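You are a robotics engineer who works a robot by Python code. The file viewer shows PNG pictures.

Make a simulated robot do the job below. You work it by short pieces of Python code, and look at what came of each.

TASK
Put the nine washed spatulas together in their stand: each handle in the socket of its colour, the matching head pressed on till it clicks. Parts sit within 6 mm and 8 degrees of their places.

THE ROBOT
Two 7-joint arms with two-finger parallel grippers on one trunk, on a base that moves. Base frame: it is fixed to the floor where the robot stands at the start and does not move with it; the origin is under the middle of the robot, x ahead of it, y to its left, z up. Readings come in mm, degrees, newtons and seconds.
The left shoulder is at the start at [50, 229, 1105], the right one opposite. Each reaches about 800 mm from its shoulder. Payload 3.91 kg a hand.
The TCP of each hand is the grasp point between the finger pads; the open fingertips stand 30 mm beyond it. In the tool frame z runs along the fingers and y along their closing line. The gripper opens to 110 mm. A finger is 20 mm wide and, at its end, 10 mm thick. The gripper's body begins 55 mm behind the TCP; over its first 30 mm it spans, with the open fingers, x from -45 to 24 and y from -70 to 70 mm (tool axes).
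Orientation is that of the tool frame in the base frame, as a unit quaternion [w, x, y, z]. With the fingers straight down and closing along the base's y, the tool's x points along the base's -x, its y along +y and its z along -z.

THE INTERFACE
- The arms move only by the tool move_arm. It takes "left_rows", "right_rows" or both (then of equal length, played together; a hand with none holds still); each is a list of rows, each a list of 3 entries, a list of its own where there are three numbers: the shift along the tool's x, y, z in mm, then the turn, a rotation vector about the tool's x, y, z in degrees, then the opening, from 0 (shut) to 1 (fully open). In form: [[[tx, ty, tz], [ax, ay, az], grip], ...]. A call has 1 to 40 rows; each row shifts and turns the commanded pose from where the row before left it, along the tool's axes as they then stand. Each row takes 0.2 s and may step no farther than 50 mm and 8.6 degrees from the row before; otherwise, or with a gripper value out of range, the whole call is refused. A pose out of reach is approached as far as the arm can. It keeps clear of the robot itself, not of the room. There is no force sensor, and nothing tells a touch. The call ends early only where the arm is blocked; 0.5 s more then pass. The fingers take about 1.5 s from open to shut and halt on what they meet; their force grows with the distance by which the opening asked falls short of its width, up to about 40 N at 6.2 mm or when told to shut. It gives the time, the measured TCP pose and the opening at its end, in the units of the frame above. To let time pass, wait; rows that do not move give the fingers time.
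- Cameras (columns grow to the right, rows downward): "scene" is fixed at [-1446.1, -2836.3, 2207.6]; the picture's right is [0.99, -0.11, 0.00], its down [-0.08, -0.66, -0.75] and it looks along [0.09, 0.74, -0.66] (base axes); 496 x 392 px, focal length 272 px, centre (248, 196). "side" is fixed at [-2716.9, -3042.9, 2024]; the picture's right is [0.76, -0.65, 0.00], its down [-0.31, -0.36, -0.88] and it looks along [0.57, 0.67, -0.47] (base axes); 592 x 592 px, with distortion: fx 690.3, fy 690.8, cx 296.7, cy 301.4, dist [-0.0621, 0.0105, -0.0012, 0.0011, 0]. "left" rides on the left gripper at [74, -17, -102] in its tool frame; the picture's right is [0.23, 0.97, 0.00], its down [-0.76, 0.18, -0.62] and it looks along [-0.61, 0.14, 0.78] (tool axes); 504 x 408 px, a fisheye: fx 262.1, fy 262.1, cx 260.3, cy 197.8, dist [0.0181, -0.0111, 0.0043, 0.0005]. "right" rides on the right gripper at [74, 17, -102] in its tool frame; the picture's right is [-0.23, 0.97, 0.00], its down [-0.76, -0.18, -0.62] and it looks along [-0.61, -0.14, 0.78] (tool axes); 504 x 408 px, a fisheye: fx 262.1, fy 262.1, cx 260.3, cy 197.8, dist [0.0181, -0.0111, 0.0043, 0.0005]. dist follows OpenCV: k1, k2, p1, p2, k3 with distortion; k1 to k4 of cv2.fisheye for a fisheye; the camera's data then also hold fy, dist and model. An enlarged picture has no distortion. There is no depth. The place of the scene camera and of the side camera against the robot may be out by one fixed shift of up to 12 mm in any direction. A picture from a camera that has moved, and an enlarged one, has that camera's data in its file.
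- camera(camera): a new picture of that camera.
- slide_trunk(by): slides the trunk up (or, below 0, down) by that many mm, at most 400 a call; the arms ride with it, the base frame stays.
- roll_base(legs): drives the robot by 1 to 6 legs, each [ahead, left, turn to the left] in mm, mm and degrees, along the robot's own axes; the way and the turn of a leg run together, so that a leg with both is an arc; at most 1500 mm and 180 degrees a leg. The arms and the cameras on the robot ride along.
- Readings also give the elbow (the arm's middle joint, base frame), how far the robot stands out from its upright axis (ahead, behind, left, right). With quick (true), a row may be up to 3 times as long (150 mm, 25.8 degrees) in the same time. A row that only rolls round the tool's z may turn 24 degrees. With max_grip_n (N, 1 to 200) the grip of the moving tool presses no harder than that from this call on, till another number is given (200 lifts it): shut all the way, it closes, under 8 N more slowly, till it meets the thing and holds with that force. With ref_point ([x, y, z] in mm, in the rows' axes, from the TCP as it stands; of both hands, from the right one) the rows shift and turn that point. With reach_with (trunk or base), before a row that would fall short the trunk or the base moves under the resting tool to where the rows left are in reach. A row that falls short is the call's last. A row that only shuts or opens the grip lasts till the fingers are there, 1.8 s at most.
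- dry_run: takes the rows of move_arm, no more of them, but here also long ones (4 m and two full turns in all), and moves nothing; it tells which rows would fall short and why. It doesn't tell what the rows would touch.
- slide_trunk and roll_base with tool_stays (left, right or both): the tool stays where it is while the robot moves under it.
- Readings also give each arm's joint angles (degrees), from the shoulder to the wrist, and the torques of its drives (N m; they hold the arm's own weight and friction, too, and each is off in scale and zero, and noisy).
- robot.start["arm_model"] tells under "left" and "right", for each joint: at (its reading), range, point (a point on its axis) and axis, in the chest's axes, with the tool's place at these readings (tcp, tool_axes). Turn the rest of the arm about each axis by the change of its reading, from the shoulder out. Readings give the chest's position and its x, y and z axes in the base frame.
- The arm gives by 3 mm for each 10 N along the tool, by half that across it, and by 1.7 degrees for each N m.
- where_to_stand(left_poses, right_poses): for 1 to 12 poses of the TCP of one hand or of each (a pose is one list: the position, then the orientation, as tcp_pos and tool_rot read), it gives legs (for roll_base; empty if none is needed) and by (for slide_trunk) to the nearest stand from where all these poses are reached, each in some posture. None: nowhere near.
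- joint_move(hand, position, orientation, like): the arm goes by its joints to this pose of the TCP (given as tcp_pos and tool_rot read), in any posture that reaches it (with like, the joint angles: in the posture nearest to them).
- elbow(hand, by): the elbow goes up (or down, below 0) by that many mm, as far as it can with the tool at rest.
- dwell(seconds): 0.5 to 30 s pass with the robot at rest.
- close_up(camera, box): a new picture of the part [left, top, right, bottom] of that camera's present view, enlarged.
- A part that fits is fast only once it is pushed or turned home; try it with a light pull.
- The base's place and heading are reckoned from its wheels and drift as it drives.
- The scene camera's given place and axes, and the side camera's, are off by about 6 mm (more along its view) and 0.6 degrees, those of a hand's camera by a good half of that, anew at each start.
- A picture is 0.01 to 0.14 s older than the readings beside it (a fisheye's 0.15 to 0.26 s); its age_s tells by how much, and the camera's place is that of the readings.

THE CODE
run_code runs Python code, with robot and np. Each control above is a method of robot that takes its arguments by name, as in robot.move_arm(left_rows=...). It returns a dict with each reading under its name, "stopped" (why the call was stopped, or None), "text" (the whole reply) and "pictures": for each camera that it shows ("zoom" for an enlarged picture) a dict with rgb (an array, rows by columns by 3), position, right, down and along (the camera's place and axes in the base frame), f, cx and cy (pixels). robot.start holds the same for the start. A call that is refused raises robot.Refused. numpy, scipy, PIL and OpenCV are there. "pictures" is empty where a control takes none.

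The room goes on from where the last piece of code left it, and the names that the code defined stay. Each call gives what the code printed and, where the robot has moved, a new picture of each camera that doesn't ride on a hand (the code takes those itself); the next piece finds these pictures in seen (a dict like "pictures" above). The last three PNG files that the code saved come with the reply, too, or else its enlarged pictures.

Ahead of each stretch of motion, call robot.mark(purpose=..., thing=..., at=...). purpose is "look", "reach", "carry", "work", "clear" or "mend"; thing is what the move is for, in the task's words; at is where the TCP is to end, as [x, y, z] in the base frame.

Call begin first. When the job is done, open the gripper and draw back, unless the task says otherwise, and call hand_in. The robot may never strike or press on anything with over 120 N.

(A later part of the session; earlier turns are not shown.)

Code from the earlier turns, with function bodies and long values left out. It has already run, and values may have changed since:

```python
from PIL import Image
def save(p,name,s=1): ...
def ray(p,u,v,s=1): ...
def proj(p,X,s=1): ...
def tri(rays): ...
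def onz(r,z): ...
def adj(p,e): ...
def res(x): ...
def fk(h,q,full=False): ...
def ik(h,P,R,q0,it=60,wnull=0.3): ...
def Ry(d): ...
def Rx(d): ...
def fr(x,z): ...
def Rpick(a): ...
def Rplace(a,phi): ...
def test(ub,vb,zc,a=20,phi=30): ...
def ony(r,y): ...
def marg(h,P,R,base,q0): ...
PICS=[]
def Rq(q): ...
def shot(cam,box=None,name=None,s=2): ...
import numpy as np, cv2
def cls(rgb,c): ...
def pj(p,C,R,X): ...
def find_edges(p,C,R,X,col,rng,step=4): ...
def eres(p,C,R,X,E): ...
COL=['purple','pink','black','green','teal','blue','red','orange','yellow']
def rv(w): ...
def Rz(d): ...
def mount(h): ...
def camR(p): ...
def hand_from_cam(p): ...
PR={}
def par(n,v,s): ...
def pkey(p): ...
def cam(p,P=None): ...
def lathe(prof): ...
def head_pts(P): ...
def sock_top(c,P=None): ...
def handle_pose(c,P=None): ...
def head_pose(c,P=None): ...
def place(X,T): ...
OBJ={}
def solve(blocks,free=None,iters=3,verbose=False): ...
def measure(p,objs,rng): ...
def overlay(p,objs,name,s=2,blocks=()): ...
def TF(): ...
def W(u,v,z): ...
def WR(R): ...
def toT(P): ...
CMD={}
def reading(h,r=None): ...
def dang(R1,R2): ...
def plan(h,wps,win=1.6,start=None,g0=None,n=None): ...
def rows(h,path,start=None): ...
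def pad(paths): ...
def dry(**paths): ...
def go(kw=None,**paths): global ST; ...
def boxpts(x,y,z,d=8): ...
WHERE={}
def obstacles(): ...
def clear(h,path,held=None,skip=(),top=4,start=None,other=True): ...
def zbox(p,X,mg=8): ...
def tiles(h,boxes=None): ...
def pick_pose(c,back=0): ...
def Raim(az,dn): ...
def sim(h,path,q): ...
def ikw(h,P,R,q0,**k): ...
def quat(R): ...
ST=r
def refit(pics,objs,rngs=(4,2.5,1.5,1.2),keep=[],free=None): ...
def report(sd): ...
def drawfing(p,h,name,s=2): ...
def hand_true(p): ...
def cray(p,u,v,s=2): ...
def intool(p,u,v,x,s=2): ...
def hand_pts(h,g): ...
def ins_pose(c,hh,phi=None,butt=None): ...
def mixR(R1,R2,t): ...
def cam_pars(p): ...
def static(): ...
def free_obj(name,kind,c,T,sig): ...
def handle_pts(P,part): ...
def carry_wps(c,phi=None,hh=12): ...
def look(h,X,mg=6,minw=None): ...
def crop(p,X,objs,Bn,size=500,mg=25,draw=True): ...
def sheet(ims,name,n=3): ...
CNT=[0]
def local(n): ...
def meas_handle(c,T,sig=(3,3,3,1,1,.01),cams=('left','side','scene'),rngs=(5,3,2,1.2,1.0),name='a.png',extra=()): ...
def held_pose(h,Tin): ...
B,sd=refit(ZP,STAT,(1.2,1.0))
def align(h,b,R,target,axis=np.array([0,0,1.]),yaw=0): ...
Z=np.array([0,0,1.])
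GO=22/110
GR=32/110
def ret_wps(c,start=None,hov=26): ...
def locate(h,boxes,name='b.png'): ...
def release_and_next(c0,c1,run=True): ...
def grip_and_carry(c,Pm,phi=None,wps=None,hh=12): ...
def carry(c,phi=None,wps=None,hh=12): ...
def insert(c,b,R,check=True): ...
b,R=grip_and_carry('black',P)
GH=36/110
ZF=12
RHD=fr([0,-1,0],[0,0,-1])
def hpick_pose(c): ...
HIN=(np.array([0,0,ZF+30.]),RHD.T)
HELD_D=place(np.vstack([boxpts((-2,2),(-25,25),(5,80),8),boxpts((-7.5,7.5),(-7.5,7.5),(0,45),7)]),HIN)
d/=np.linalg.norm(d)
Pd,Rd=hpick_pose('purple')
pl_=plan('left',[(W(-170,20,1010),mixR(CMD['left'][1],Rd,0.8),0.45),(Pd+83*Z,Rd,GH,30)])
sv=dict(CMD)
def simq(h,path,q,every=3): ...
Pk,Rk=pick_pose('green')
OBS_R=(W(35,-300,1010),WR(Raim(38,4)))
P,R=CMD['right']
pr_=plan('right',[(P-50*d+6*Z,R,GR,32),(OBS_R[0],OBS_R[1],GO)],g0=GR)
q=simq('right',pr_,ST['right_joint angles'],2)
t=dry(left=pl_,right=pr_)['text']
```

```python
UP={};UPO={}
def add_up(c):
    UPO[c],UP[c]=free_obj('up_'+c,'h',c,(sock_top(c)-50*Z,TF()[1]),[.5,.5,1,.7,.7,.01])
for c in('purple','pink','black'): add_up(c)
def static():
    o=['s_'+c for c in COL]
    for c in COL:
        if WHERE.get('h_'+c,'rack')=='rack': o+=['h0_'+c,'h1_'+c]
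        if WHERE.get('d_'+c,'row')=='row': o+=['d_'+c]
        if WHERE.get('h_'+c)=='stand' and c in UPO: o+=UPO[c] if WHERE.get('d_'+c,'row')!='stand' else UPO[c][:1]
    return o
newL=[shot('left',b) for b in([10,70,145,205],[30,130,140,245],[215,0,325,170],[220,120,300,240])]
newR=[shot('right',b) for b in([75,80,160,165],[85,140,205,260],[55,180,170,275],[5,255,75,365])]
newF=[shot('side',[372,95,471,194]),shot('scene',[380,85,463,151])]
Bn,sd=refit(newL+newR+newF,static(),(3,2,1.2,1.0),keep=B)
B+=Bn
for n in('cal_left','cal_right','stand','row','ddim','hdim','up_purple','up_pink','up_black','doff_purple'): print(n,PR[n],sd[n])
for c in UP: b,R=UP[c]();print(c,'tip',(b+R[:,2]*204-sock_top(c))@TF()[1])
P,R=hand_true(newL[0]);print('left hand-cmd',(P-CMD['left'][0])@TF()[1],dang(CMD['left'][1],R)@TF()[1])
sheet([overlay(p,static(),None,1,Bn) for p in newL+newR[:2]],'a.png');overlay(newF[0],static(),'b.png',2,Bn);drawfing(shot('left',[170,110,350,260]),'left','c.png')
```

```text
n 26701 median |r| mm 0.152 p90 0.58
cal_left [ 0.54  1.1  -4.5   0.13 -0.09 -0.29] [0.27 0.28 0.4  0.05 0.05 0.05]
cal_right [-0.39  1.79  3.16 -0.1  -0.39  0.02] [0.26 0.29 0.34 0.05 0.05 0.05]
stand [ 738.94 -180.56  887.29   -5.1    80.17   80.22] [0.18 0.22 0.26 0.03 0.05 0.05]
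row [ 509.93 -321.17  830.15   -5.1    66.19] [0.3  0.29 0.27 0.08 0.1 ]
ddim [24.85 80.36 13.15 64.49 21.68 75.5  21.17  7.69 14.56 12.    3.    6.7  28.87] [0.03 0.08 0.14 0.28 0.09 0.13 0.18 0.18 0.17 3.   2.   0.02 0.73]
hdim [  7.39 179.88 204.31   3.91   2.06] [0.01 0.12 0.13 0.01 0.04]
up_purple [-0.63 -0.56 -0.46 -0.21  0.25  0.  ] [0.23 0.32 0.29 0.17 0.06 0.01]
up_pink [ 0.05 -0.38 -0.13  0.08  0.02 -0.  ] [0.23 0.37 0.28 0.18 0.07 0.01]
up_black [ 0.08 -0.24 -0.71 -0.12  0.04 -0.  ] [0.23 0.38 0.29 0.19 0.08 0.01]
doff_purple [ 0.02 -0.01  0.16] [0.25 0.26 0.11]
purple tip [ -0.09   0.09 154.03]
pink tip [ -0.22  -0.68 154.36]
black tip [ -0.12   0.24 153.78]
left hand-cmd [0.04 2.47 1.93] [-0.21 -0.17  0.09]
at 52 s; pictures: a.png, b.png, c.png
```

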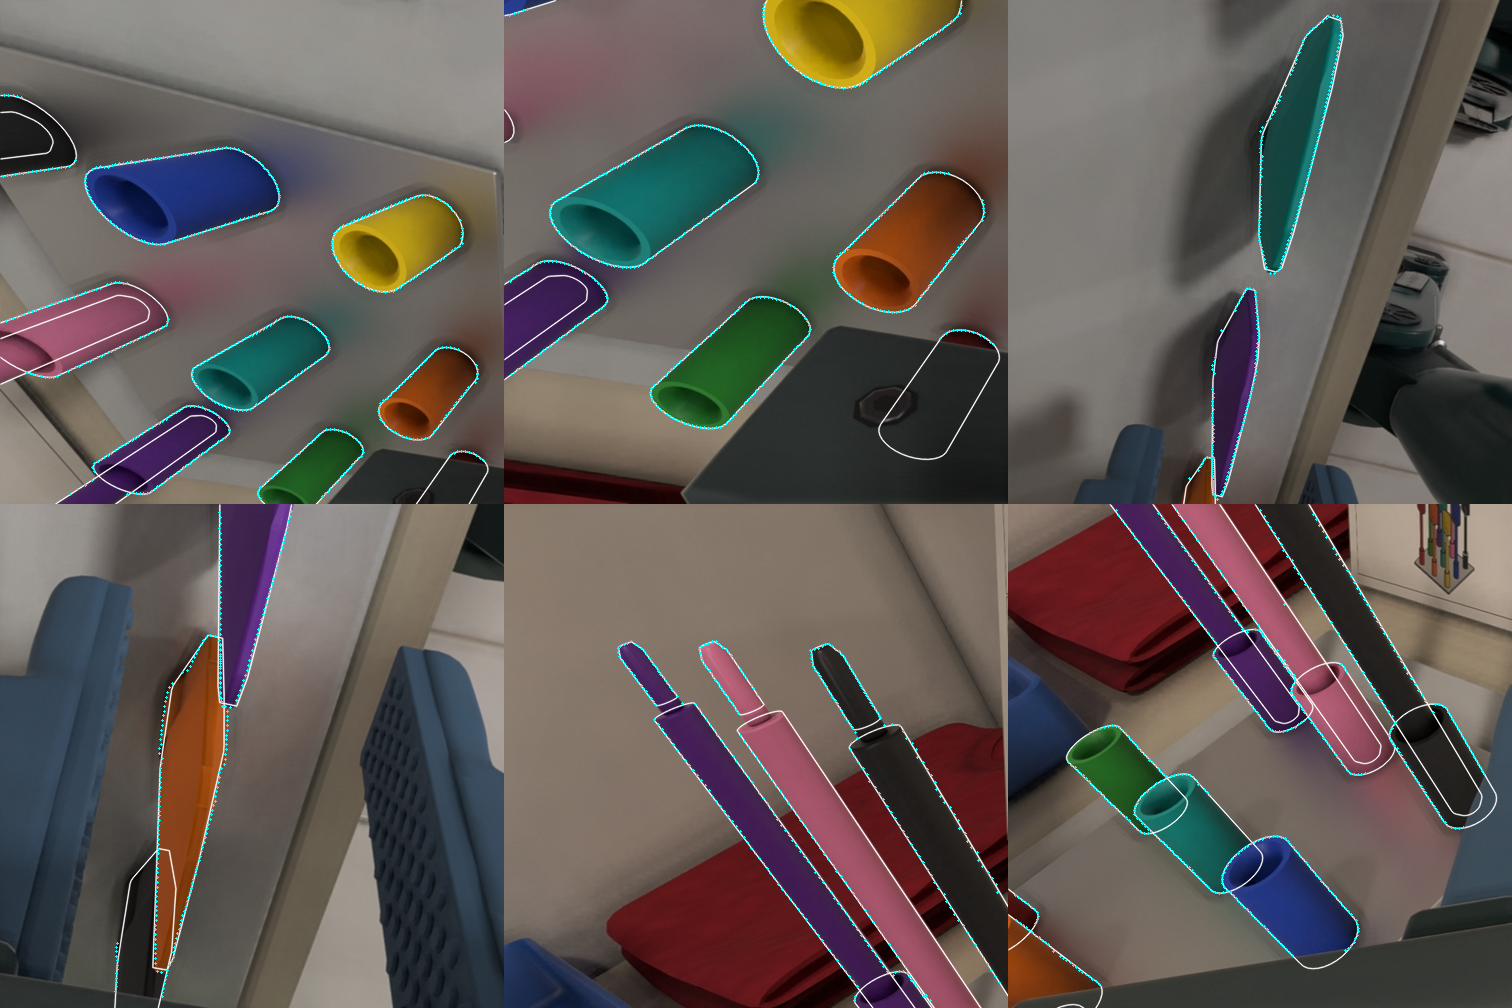

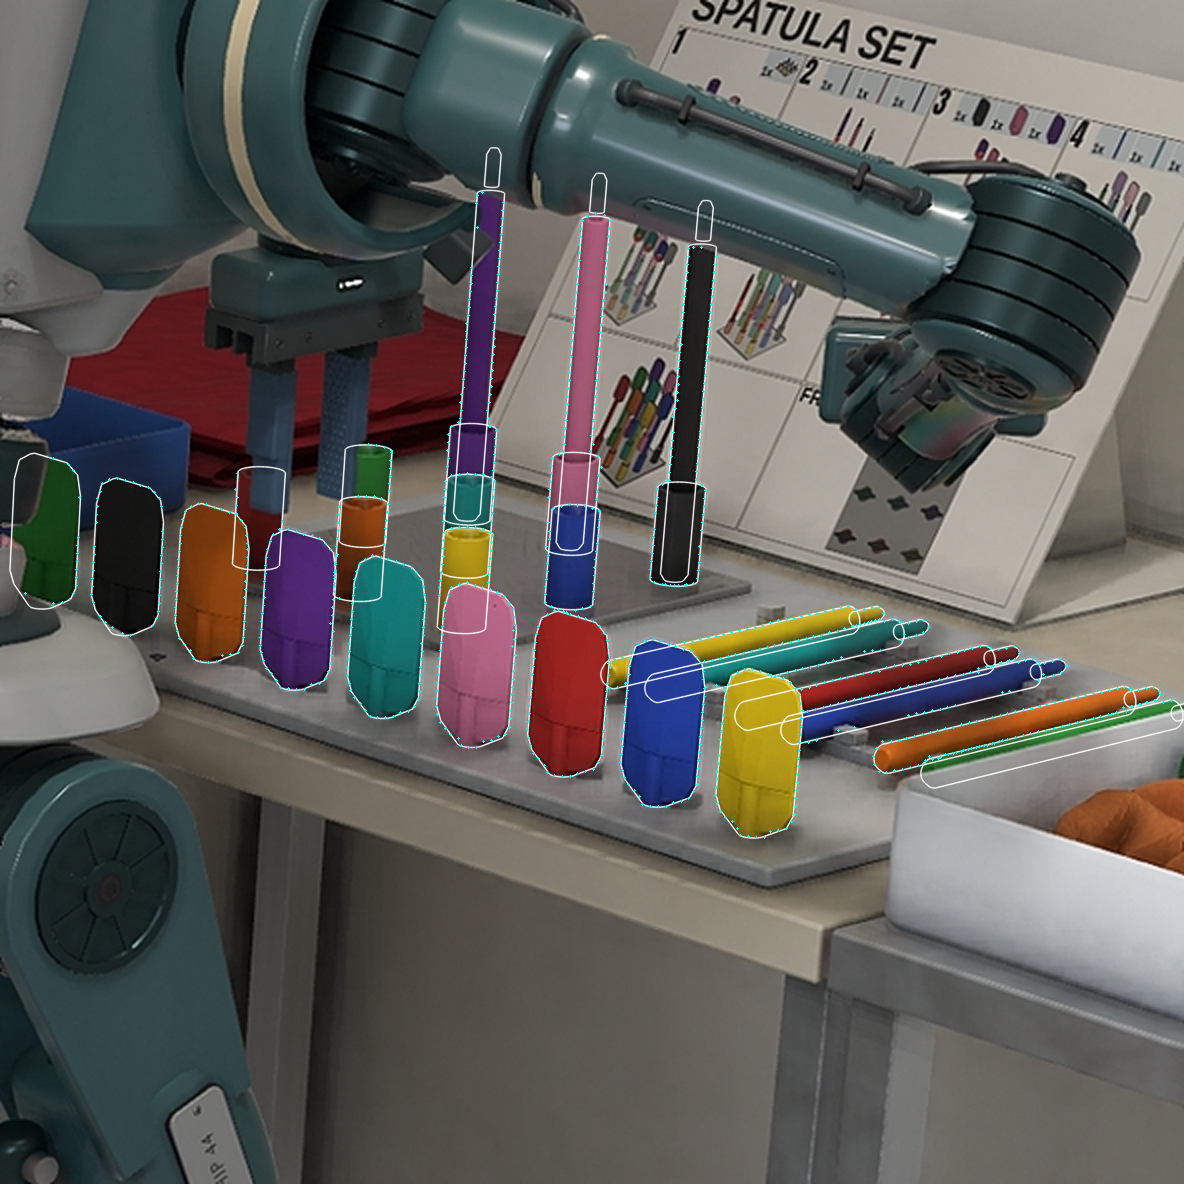

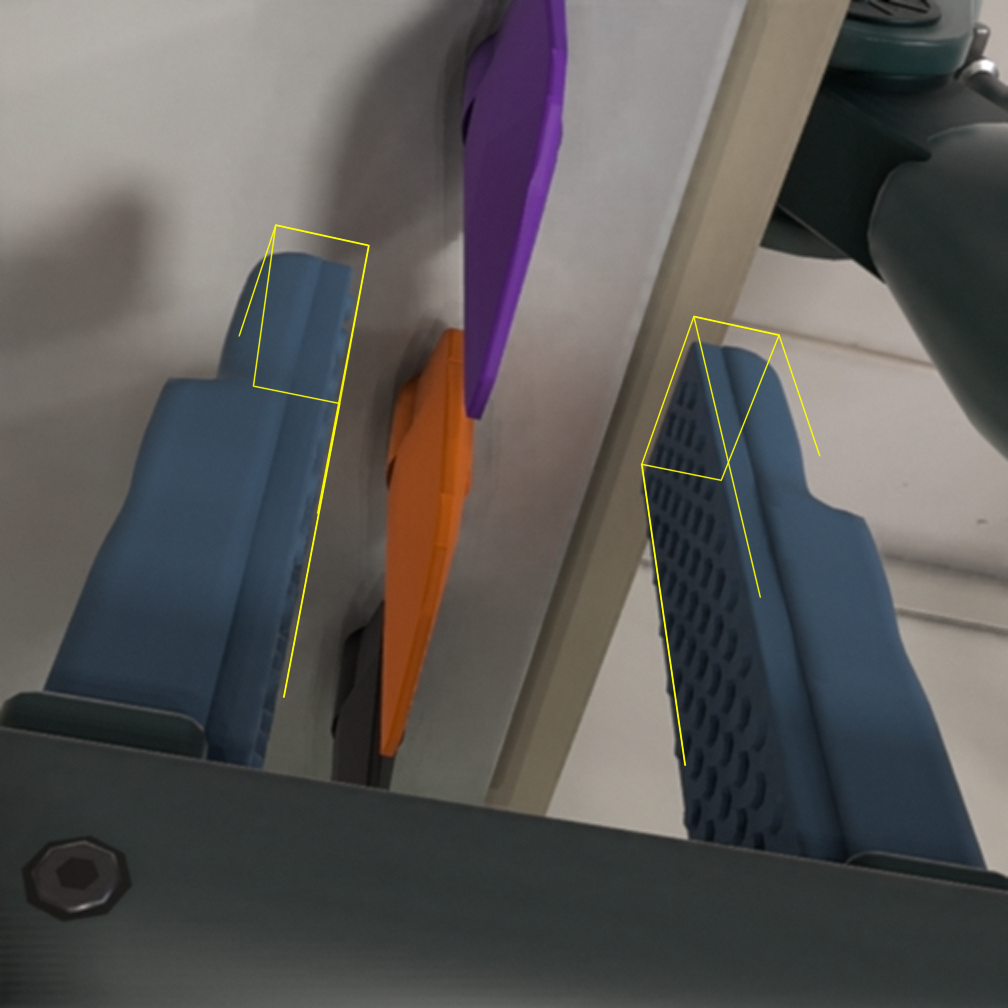

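```python
CMD['left']=(CMD['left'][0]+TF()[1]@np.array([0,1.2,1.9]),CMD['left'][1])
Pd,Rd=hpick_pose('purple');Pd2=Pd-(P-CMD['left'][0])*0.7
path=plan('left',[(Pd2+25*Z,Rd,28/110,30),(Pd2,Rd,24/110,18)],win=1.2)
clear('left',path,skip=['d_purple'])
robot.mark(purpose='reach',thing='purple head',at=Pd.round().tolist())
r=go(left=path+[(Pd2,Rd,0)]);save(PICS[-1],'l.png',2)
WHERE['d_purple']='hand'
ob,pose=free_obj('f_pick_dpurple','d','purple',head_pose('purple'),[1,1,.3,.7,.7,1.5])
newL=[shot('left',b) for b in([10,70,145,225],[190,100,330,250],[200,0,330,130])]+[shot('side',[372,110,471,209])]
Bn,sd=refit(newL,static()+ob,(3,2,1.2,1.0),keep=B,free=local)
P,R=hand_true(newL[0]);print('left hand-cmd',(P-CMD['left'][0])@TF()[1],dang(CMD['left'][1],R)@TF()[1],'moved',PR['f_pick_dpurple'],sd['f_pick_dpurple'])
print('in hand',R.T@(pose()[0]-P),dang(HIN[1],R.T@pose()[1]))
overlay(newL[1],static()+ob,'a.png',2,Bn);Image.fromarray(crop(newL[3],pose()[0]+50*Z,ob,Bn,900,90,False)).save('b.png')
```

```text
left clearance: fing-tray 12@5, body-d_orange 16@5, body-d_teal 23@5, fing-d_teal 31@5 of 5
left t=53.4 rows=6 at [-215.6  -95.1  872.1] read-cmd [ 0.6 -1.2 -1.2] [-0.25 -0.23 -0.09] cam-cmd [-1.2 -0.4 -1.7] [-0.09 -0.09  0.04] w 14.5
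   q [  67.   23. -103.  122. -120.   83.   13.] elbow [-165.  197. 1106.] chest [-487. -134. 1224.]
n 28127 median |r| mm 0.153 p90 0.58
left hand-cmd [-0.81 -0.04 -2.2 ] [-0.22 -0.17  0.07] moved [-1.24  0.05 -0.01 -0.35  0.28  0.4 ] [0.09 0.19 0.15 0.29 0.09 0.11]
in hand [-1.13  0.52 39.79] [-0.45  0.14 -0.48]
at 53 s; pictures: scene, side, l.png, a.png, b.png
```

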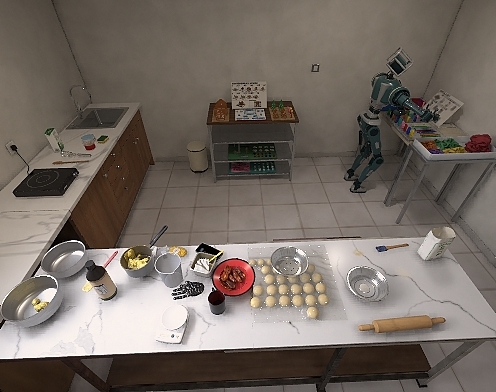

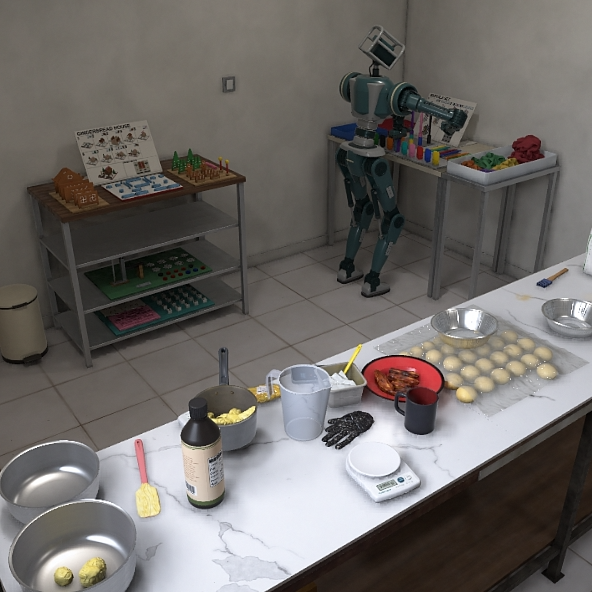

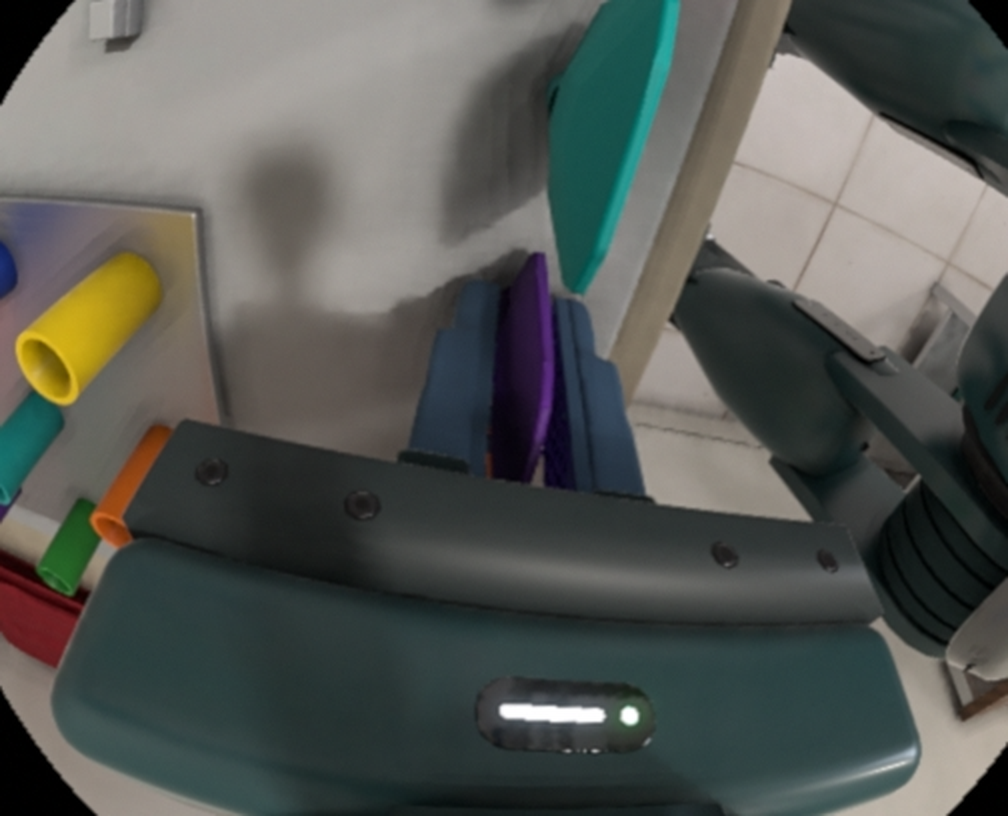

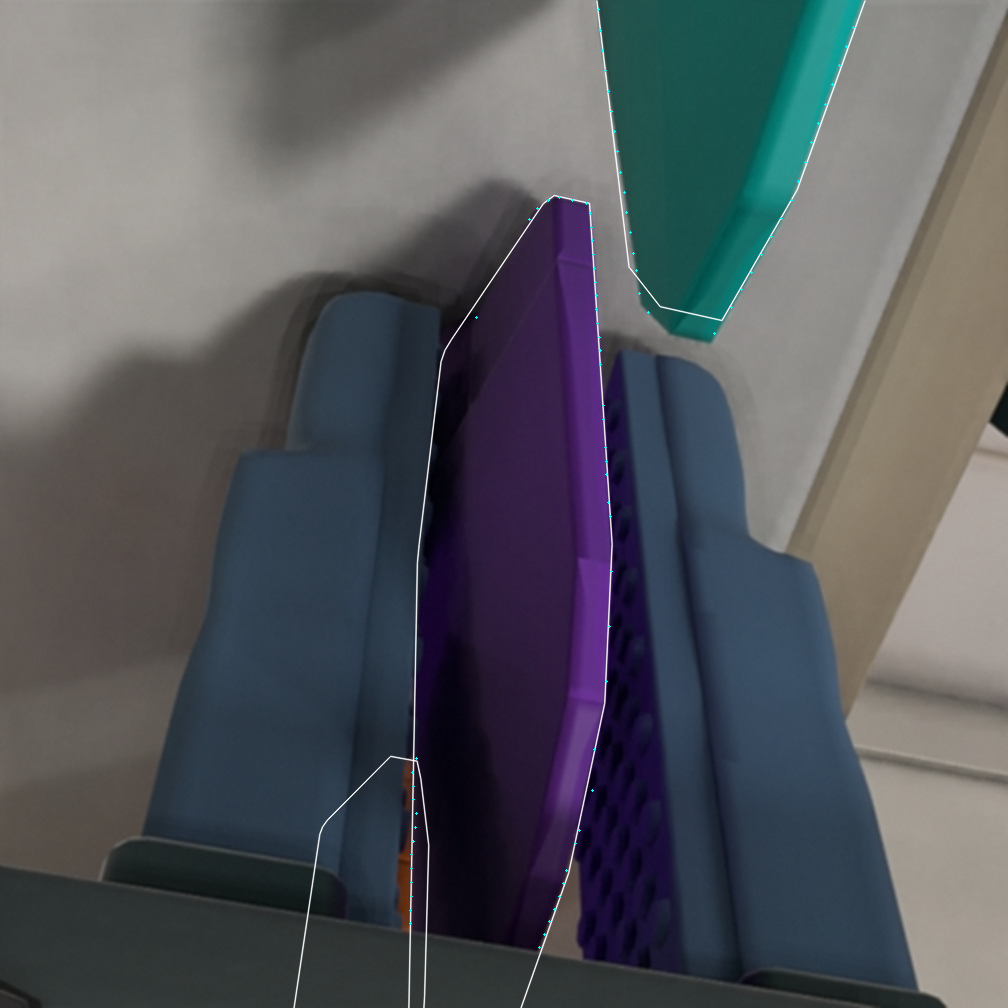

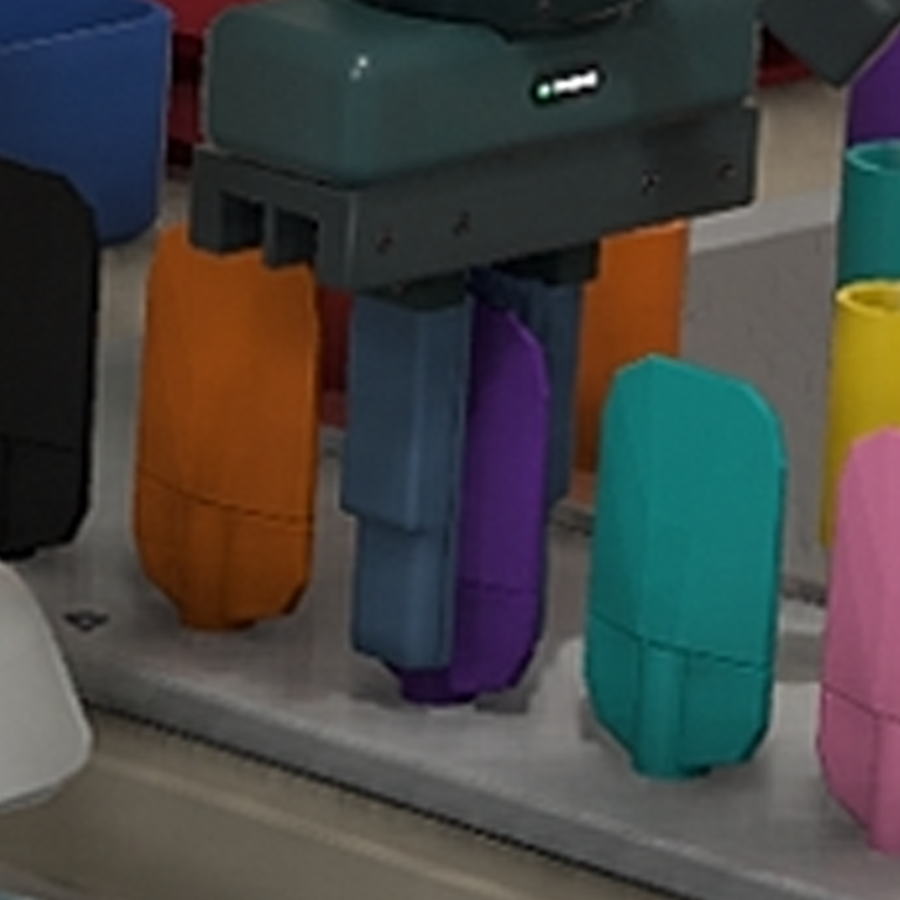

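```python
def tip(c):
    b,R=UP[c]() if c in UP else (sock_top(c)-50*Z,np.eye(3));return b+R[:,2]*PR['hdim'][2]
def hplace_pose(c,hh,hin=None):
    R=WR(RHD);return tip(c)+hh*Z-R@(HIN[0] if hin is None else hin),R
def hcarry(h,c,hin,wps=None,hh=12):
    P0,R0=CMD[h];Ph,Rh=hplace_pose(c,hh,hin);a=toT(P0);b=toT(Ph);dv=(b-a)*[1,1,0];n=dv/np.linalg.norm(dv)
    wp=wps or [(P0+38*Z,R0,0,22),(W(*(a+dv*0.42)[:2],b[2]-25),Rh,0),(Ph+12*Z-TF()[1]@n*45,Rh,0),(Ph,Rh,0,22)]
    path=plan(h,wp);m=clear(h,path[1:],HELD_D,top=6,start=path[0][:2])
    d=robot.dry_run(**{h+'_rows':rows(h,path)})['text'];print(d)
    assert m>4 and 'short' not in d
    robot.mark(purpose='carry',thing=c+' head',at=(Ph-(hh+24)*Z).round().tolist())
    return go(**{h:path})
def meas_head(h,c,T,sig=(2,2,2,.7,.7,1),rngs=(4,2.5,1.5,1.0),name='a.png',hfree=False,obs=True):
    CNT[0]+=1;nm='f_d%s_%d'%(c,CNT[0]);ob,pose=free_obj(nm,'d',c,T,sig);X=OBJ[ob[0]][0](PR);t=tip(c);oh='left' if h=='right' else 'right'
    ps=[shot(h,[200,100,330,240])]+([look(oh,np.vstack([X,t-50*Z]),minw=84)] if obs else [])+[look('side',np.vstack([X,t-200*Z])),look('scene',np.vstack([X,t-200*Z]))]
    socks=np.array([sock_top(k)-dz*Z for k in COL for dz in(0,50)])
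    ps+=[shot(h,b) for b in([200,0,400,200],[300,60,500,260],[40,20,240,220])]+([look(oh,socks),look(oh,np.array([t,t-200*Z]))] if obs else [])
    ps=[p for p in ps if p is not None];st=static()
    if hfree:
        hob,hpose=free_obj('f_h%s_%d'%(c,CNT[0]),'h',c,UP[c](),[.4,.4,5,.7,.7,.01]);st=[o for o in st if o not in UPO[c]]+hob[:1]
    Bn,sd=refit(ps,st+ob,rngs,free=lambda n:local(n) or n in('cal_side','cal_scene'),keep=[b for b in B if b[0]['cam'] in('side','scene')])
    b,R=pose();P,Rh=hand_true(ps[0]);TR=TF()[1]
    print(c,'head-tip',(b-t)@TR,'tilt',np.degrees(R[:,2]@TR)[:2],'yaw %.2f'%np.degrees(np.arctan2(*(R[:,0]@TR)[1::-1])),'sd',sd[nm],'edges',[sum(len(E['t']) for q,o,E in Bn if q is p and o in ob) for p in ps])
    print('  hand-cmd',(P-CMD[h][0])@TR,'in hand',Rh.T@(b-P),dang(HIN[1],Rh.T@R))
    if hfree: print('  handle',PR['f_h%s_%d'%(c,CNT[0])],sd.get('f_h%s_%d'%(c,CNT[0])))
    show=(hob if hfree else UPO[c])+ob;Xc=np.array([t-40*Z,b+45*Z])
    ims=[overlay(ps[0],show,None,1,Bn)[:500,:500]]+[crop(p,Xc,show,Bn,mg=12) for p in ps[1:3]]+[np.asarray(ps[0]['rgb'],np.uint8)[:500,:500]]+[crop(p,Xc,show,Bn,mg=12,draw=False) for p in (ps[1],ps[3] if obs else ps[2])]
    sheet(ims,name);return b,R,P,Rh
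hin=np.array([-0.8,0.3,39.8])
r=hcarry('left','purple',hin)
b,R,P,Rh=meas_head('left','purple',held_pose('left',(hin,HIN[1])))
```

```text
left clearance: held-h_purple 8@14, held-d_orange 10@3, held-tray 13@1, held-d_teal 15@1, fing-d_orange 17@3, fing-h_purple 20@14 of 14
every row is in reach
left t=56.8 rows=15 at [  80.4   79.5 1093.4] read-cmd [ 1.2 -1.2  0.1] [-0.25 -0.23 -0.09] cam-cmd [-0.2 -1.8 -0.2] [-0.14 -0.14  0.09] w 14.4
   q [ 92.  33. -82.  71. -91.  99. -52.] elbow [-165.  246. 1236.] chest [-486. -133. 1227.]
n 9466 median |r| mm 0.192 p90 0.82
purple head-tip [-0.91 -1.68 12.1 ] tilt [-0.12  2.25] yaw 0.05 sd [0.07 0.15 0.07 0.25 0.06 0.15] edges [60, 77, 0, 12, 27, 0, 0, 0, 22]
  hand-cmd [-1.23 -0.86 -0.48] in hand [-0.05  0.02 39.22] [0.06 2.16 0.01]
at 57 s; pictures: scene, side, a.png
```

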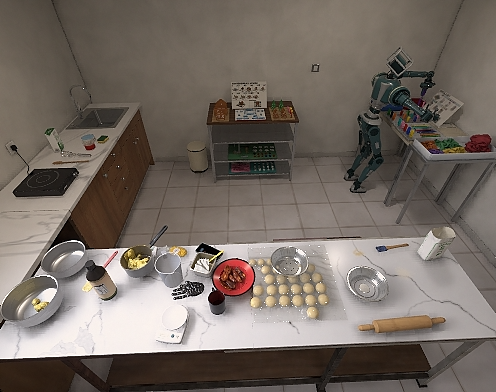

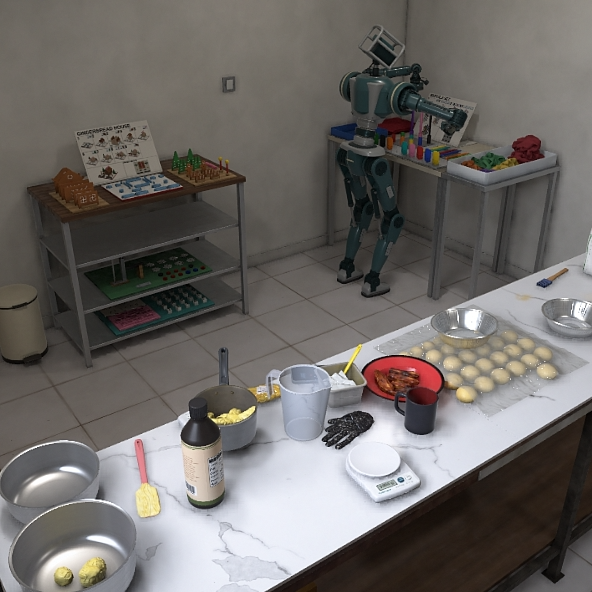

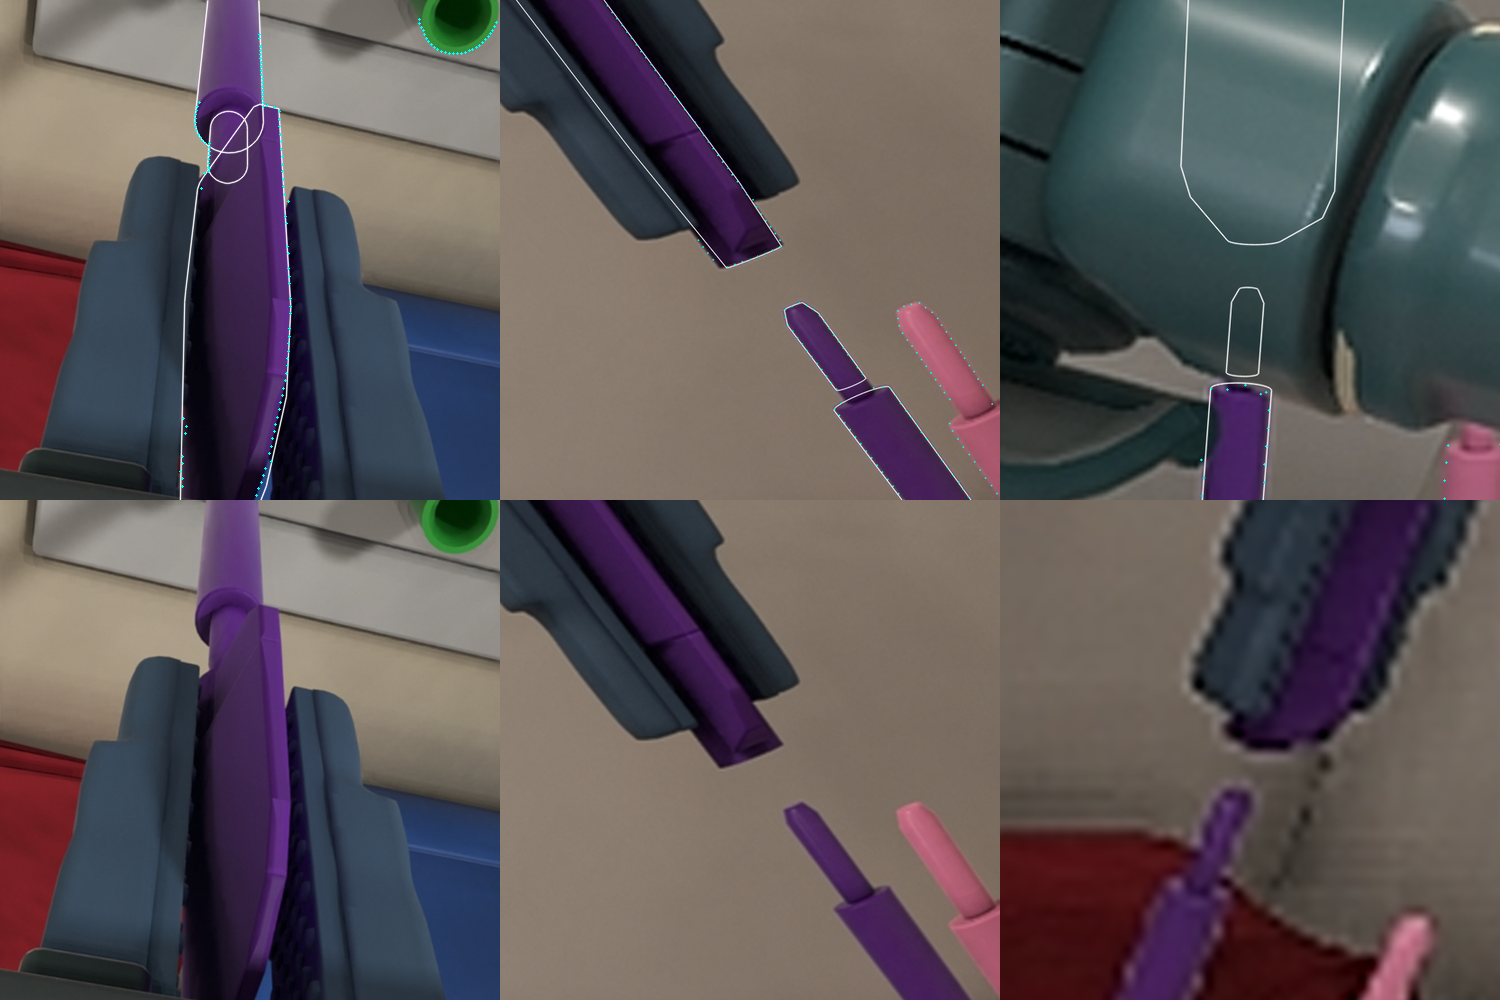

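```python
p0=newL[1];p1=shot('left',[190,100,330,250])
a=np.asarray(p0['rgb'],float);b_=np.asarray(p1['rgb'],float)
ga=cv2.Canny(cv2.GaussianBlur((a*2).clip(0,255).astype('uint8'),(3,3),0),20,50)
im=(b_*2).clip(0,255).astype('uint8').copy();im[ga>0]=(255,255,0)
Image.fromarray(np.hstack([(a*2).clip(0,255).astype('uint8'),(b_*2).clip(0,255).astype('uint8'),im])).save('a.png')
p=look('right',np.array([tip('purple')+90*Z,tip('purple')-30*Z]),minw=60);save(p,'b.png',2)
```

```text
at 57 s; pictures: a.png, b.png
```

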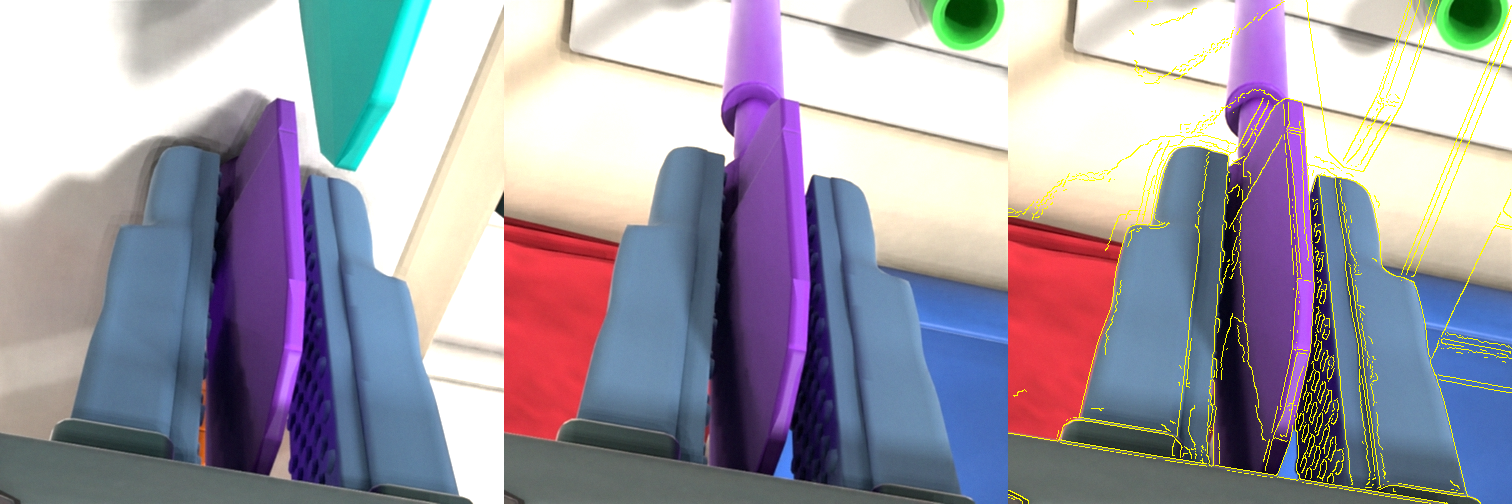

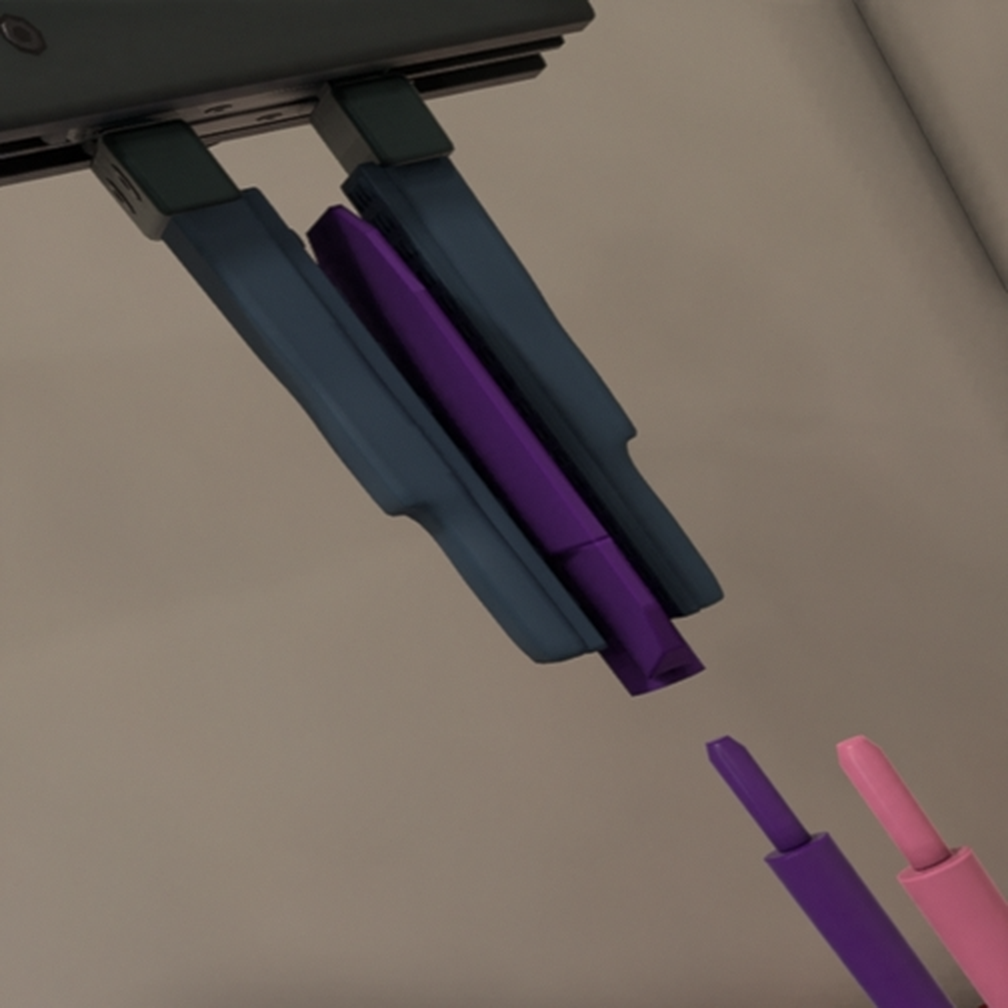

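```python
Pc_,Rc_=CMD['left'];PT=Pc_+TF()[1]@np.array([1.0,0.9,0])-11.7*Z   # TCP with head's mouth at the pin's tip
SEAT=24.4
path=plan('left',[(PT+3*Z,Rc_,0,6),(PT-6*Z,Rc_,0,6),(PT-SEAT*Z,Rc_,0,9)],win=1.0)
robot.mark(purpose='carry',thing='purple head',at=(PT-SEAT*Z).round().tolist())
r=go(left=path);print(r['left_joint torques'])
hin=np.array([-1.0,0.3,39.8])
b,R,P,Rh=meas_head('left','purple',held_pose('left',(hin,HIN[1])),sig=(1,1,3,.05,.05,.1))
```

```text
left t=58.2 rows=6 at [  81.4   80.4 1057.3] read-cmd [ 0.6 -3.1  6.6] [-0.34 -0.31 -0.09] cam-cmd [ 0.8 -2.8  5.6] [-0.24 -0.45  0.  ] w 14.4
   q [ 89.  33. -83.  72. -93.  95. -52.] elbow [-168.  251. 1225.] chest [-486. -136. 1227.]
[9.93, -0.54, 2.88, -0.24, -0.1, -0.12, -0.05]
n 9362 median |r| mm 0.215 p90 0.85
purple head-tip [  1.7    0.52 -19.92] tilt [-0.03  0.03] yaw 0.18 sd [0.05 0.09 0.22 0.05 0.04 0.08] edges [59, 64, 0, 12, 25, 0, 0, 0, 40]
  hand-cmd [ 0.62 -1.34  5.56] in hand [-1.87  0.44 41.17] [-0.27 -0.14 -0.13]
at 58 s; pictures: scene, side, a.png
```

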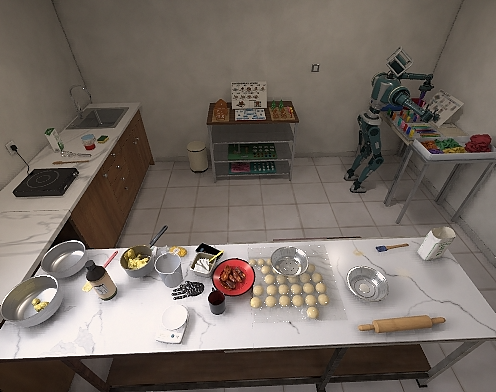

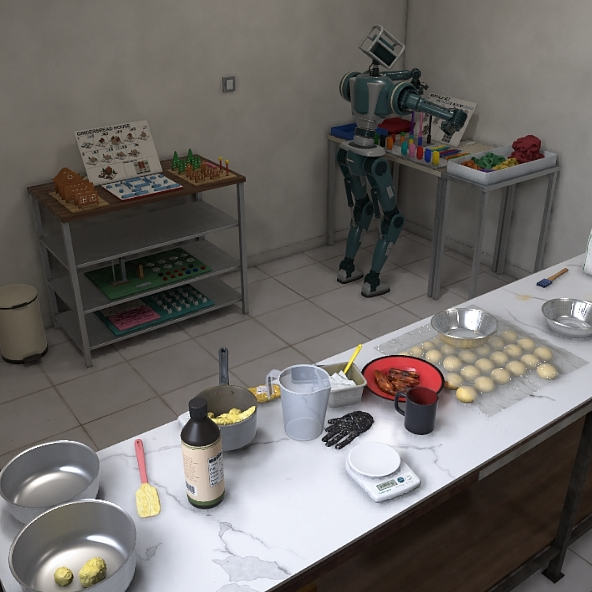

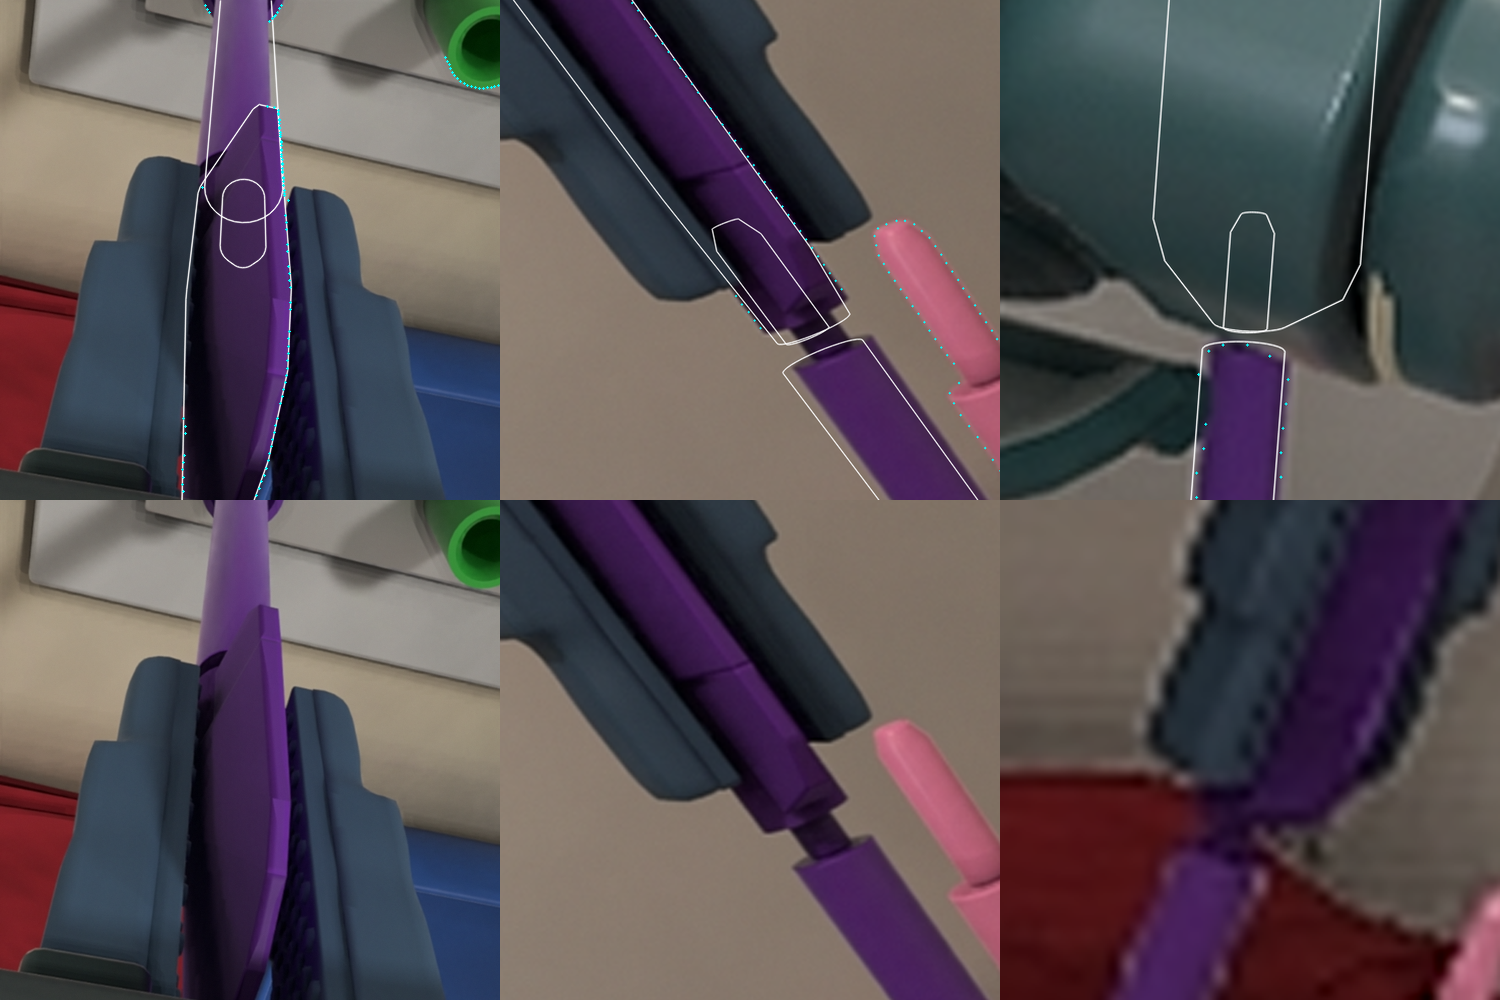

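```python
PT=PT+TF()[1]@np.array([-1.3,0.5,0])
robot.mark(purpose='work',thing='purple head',at=(PT-SEAT*Z).round().tolist())
r=go(left=[(PT-(SEAT+4)*Z,Rc_,0),(PT-(SEAT+8)*Z,Rc_,0)]);print(r['left_joint torques'])
def joint_view(h,c,name='a.png'):
    oh='left' if h=='right' else 'right';t=tip(c);X=np.array([t-45*Z,t+15*Z])
    ps=[look(oh,X,minw=60),shot(h,[215,115,305,205]),look('scene',X)]
    ims=[crop(ps[0],X,[],(),mg=5,draw=False),np.asarray(ps[1]['rgb'],np.uint8)[:500,:500],crop(ps[2],X,[],(),mg=10,draw=False)]
    ims=[(255*(i/255.)**0.7).astype('uint8') for i in ims]
    if name: sheet(ims,name)
    return ims
joint_view('left','purple');
```

```text
left t=59.0 rows=2 at [  80.1   80.9 1049.3] read-cmd [ 0.1 -2.1  8.9] [-0.35 -0.63 -0.17] cam-cmd [-0.1 -1.4  6.5] [-0.33 -0.49  0.07] w 14.4
   q [ 88.  34. -83.  72. -93.  94. -52.] elbow [-166.  250. 1221.] chest [-488. -136. 1226.]
[7.93, -0.18, 2.03, 0.4, -0.11, -0.08, 0.09]
at 59 s; pictures: scene, side, a.png
```

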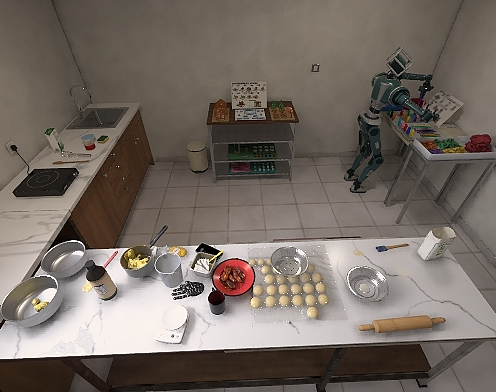

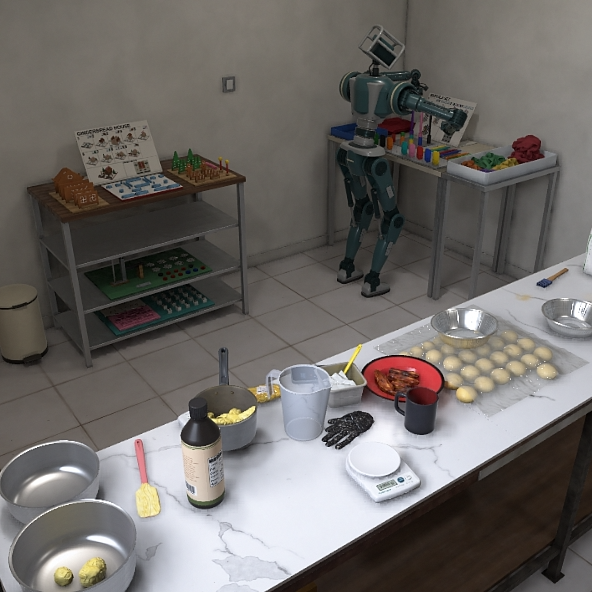

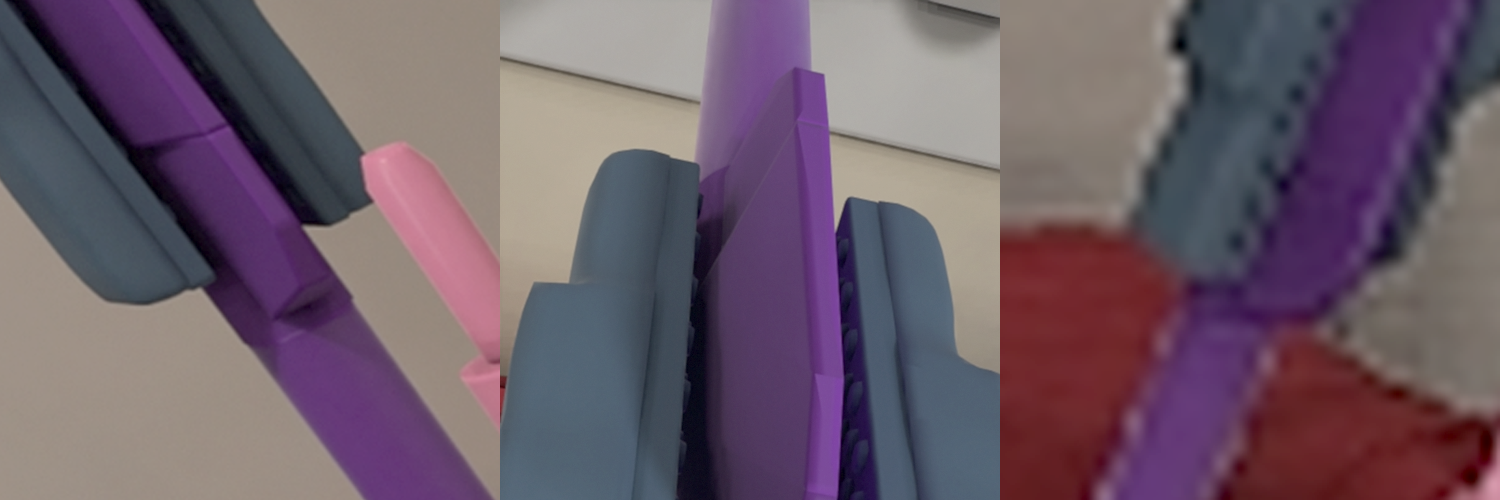

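```python
robot.mark(purpose='work',thing='purple head',at=(PT-(SEAT-5)*Z).round().tolist())
r=go(left=[(PT-(SEAT+1)*Z,Rc_,0),(PT-(SEAT-5)*Z,Rc_,0)]);print(r['left_joint torques'])
joint_view('left','purple','b.png');
b,R,P,Rh=meas_head('left','purple',held_pose('left',(hin,HIN[1])),sig=(1,1,3,.05,.05,.1),rngs=(6,4,2.5,1.5,1))
```

```text
left t=59.7 rows=2 at [  80.1   80.9 1062.3] read-cmd [ 1.2 -2.2  0.5] [-0.25 -0.23 -0.17] cam-cmd [-1.1 -2.3  0.4] [-0.12 -0.11  0.  ] w 14.4
   q [ 89.  34. -83.  72. -93.  96. -52.] elbow [-166.  250. 1224.] chest [-486. -134. 1227.]
[15.03, -0.51, 5.87, 0.12, 0.0, 0.1, 0.09]
n 9469 median |r| mm 0.193 p90 0.81
purple head-tip [  0.33   1.59 -23.32] tilt [-0.01  0.03] yaw 0.10 sd [0.05 0.09 0.22 0.05 0.04 0.08] edges [61, 69, 0, 12, 25, 0, 0, 0, 46]
  hand-cmd [ 0.38 -0.53 -3.14] in hand [-1.54  0.14 40.88] [-0.12 -0.    0.  ]
at 60 s; pictures: scene, side, b.png, a.png
```

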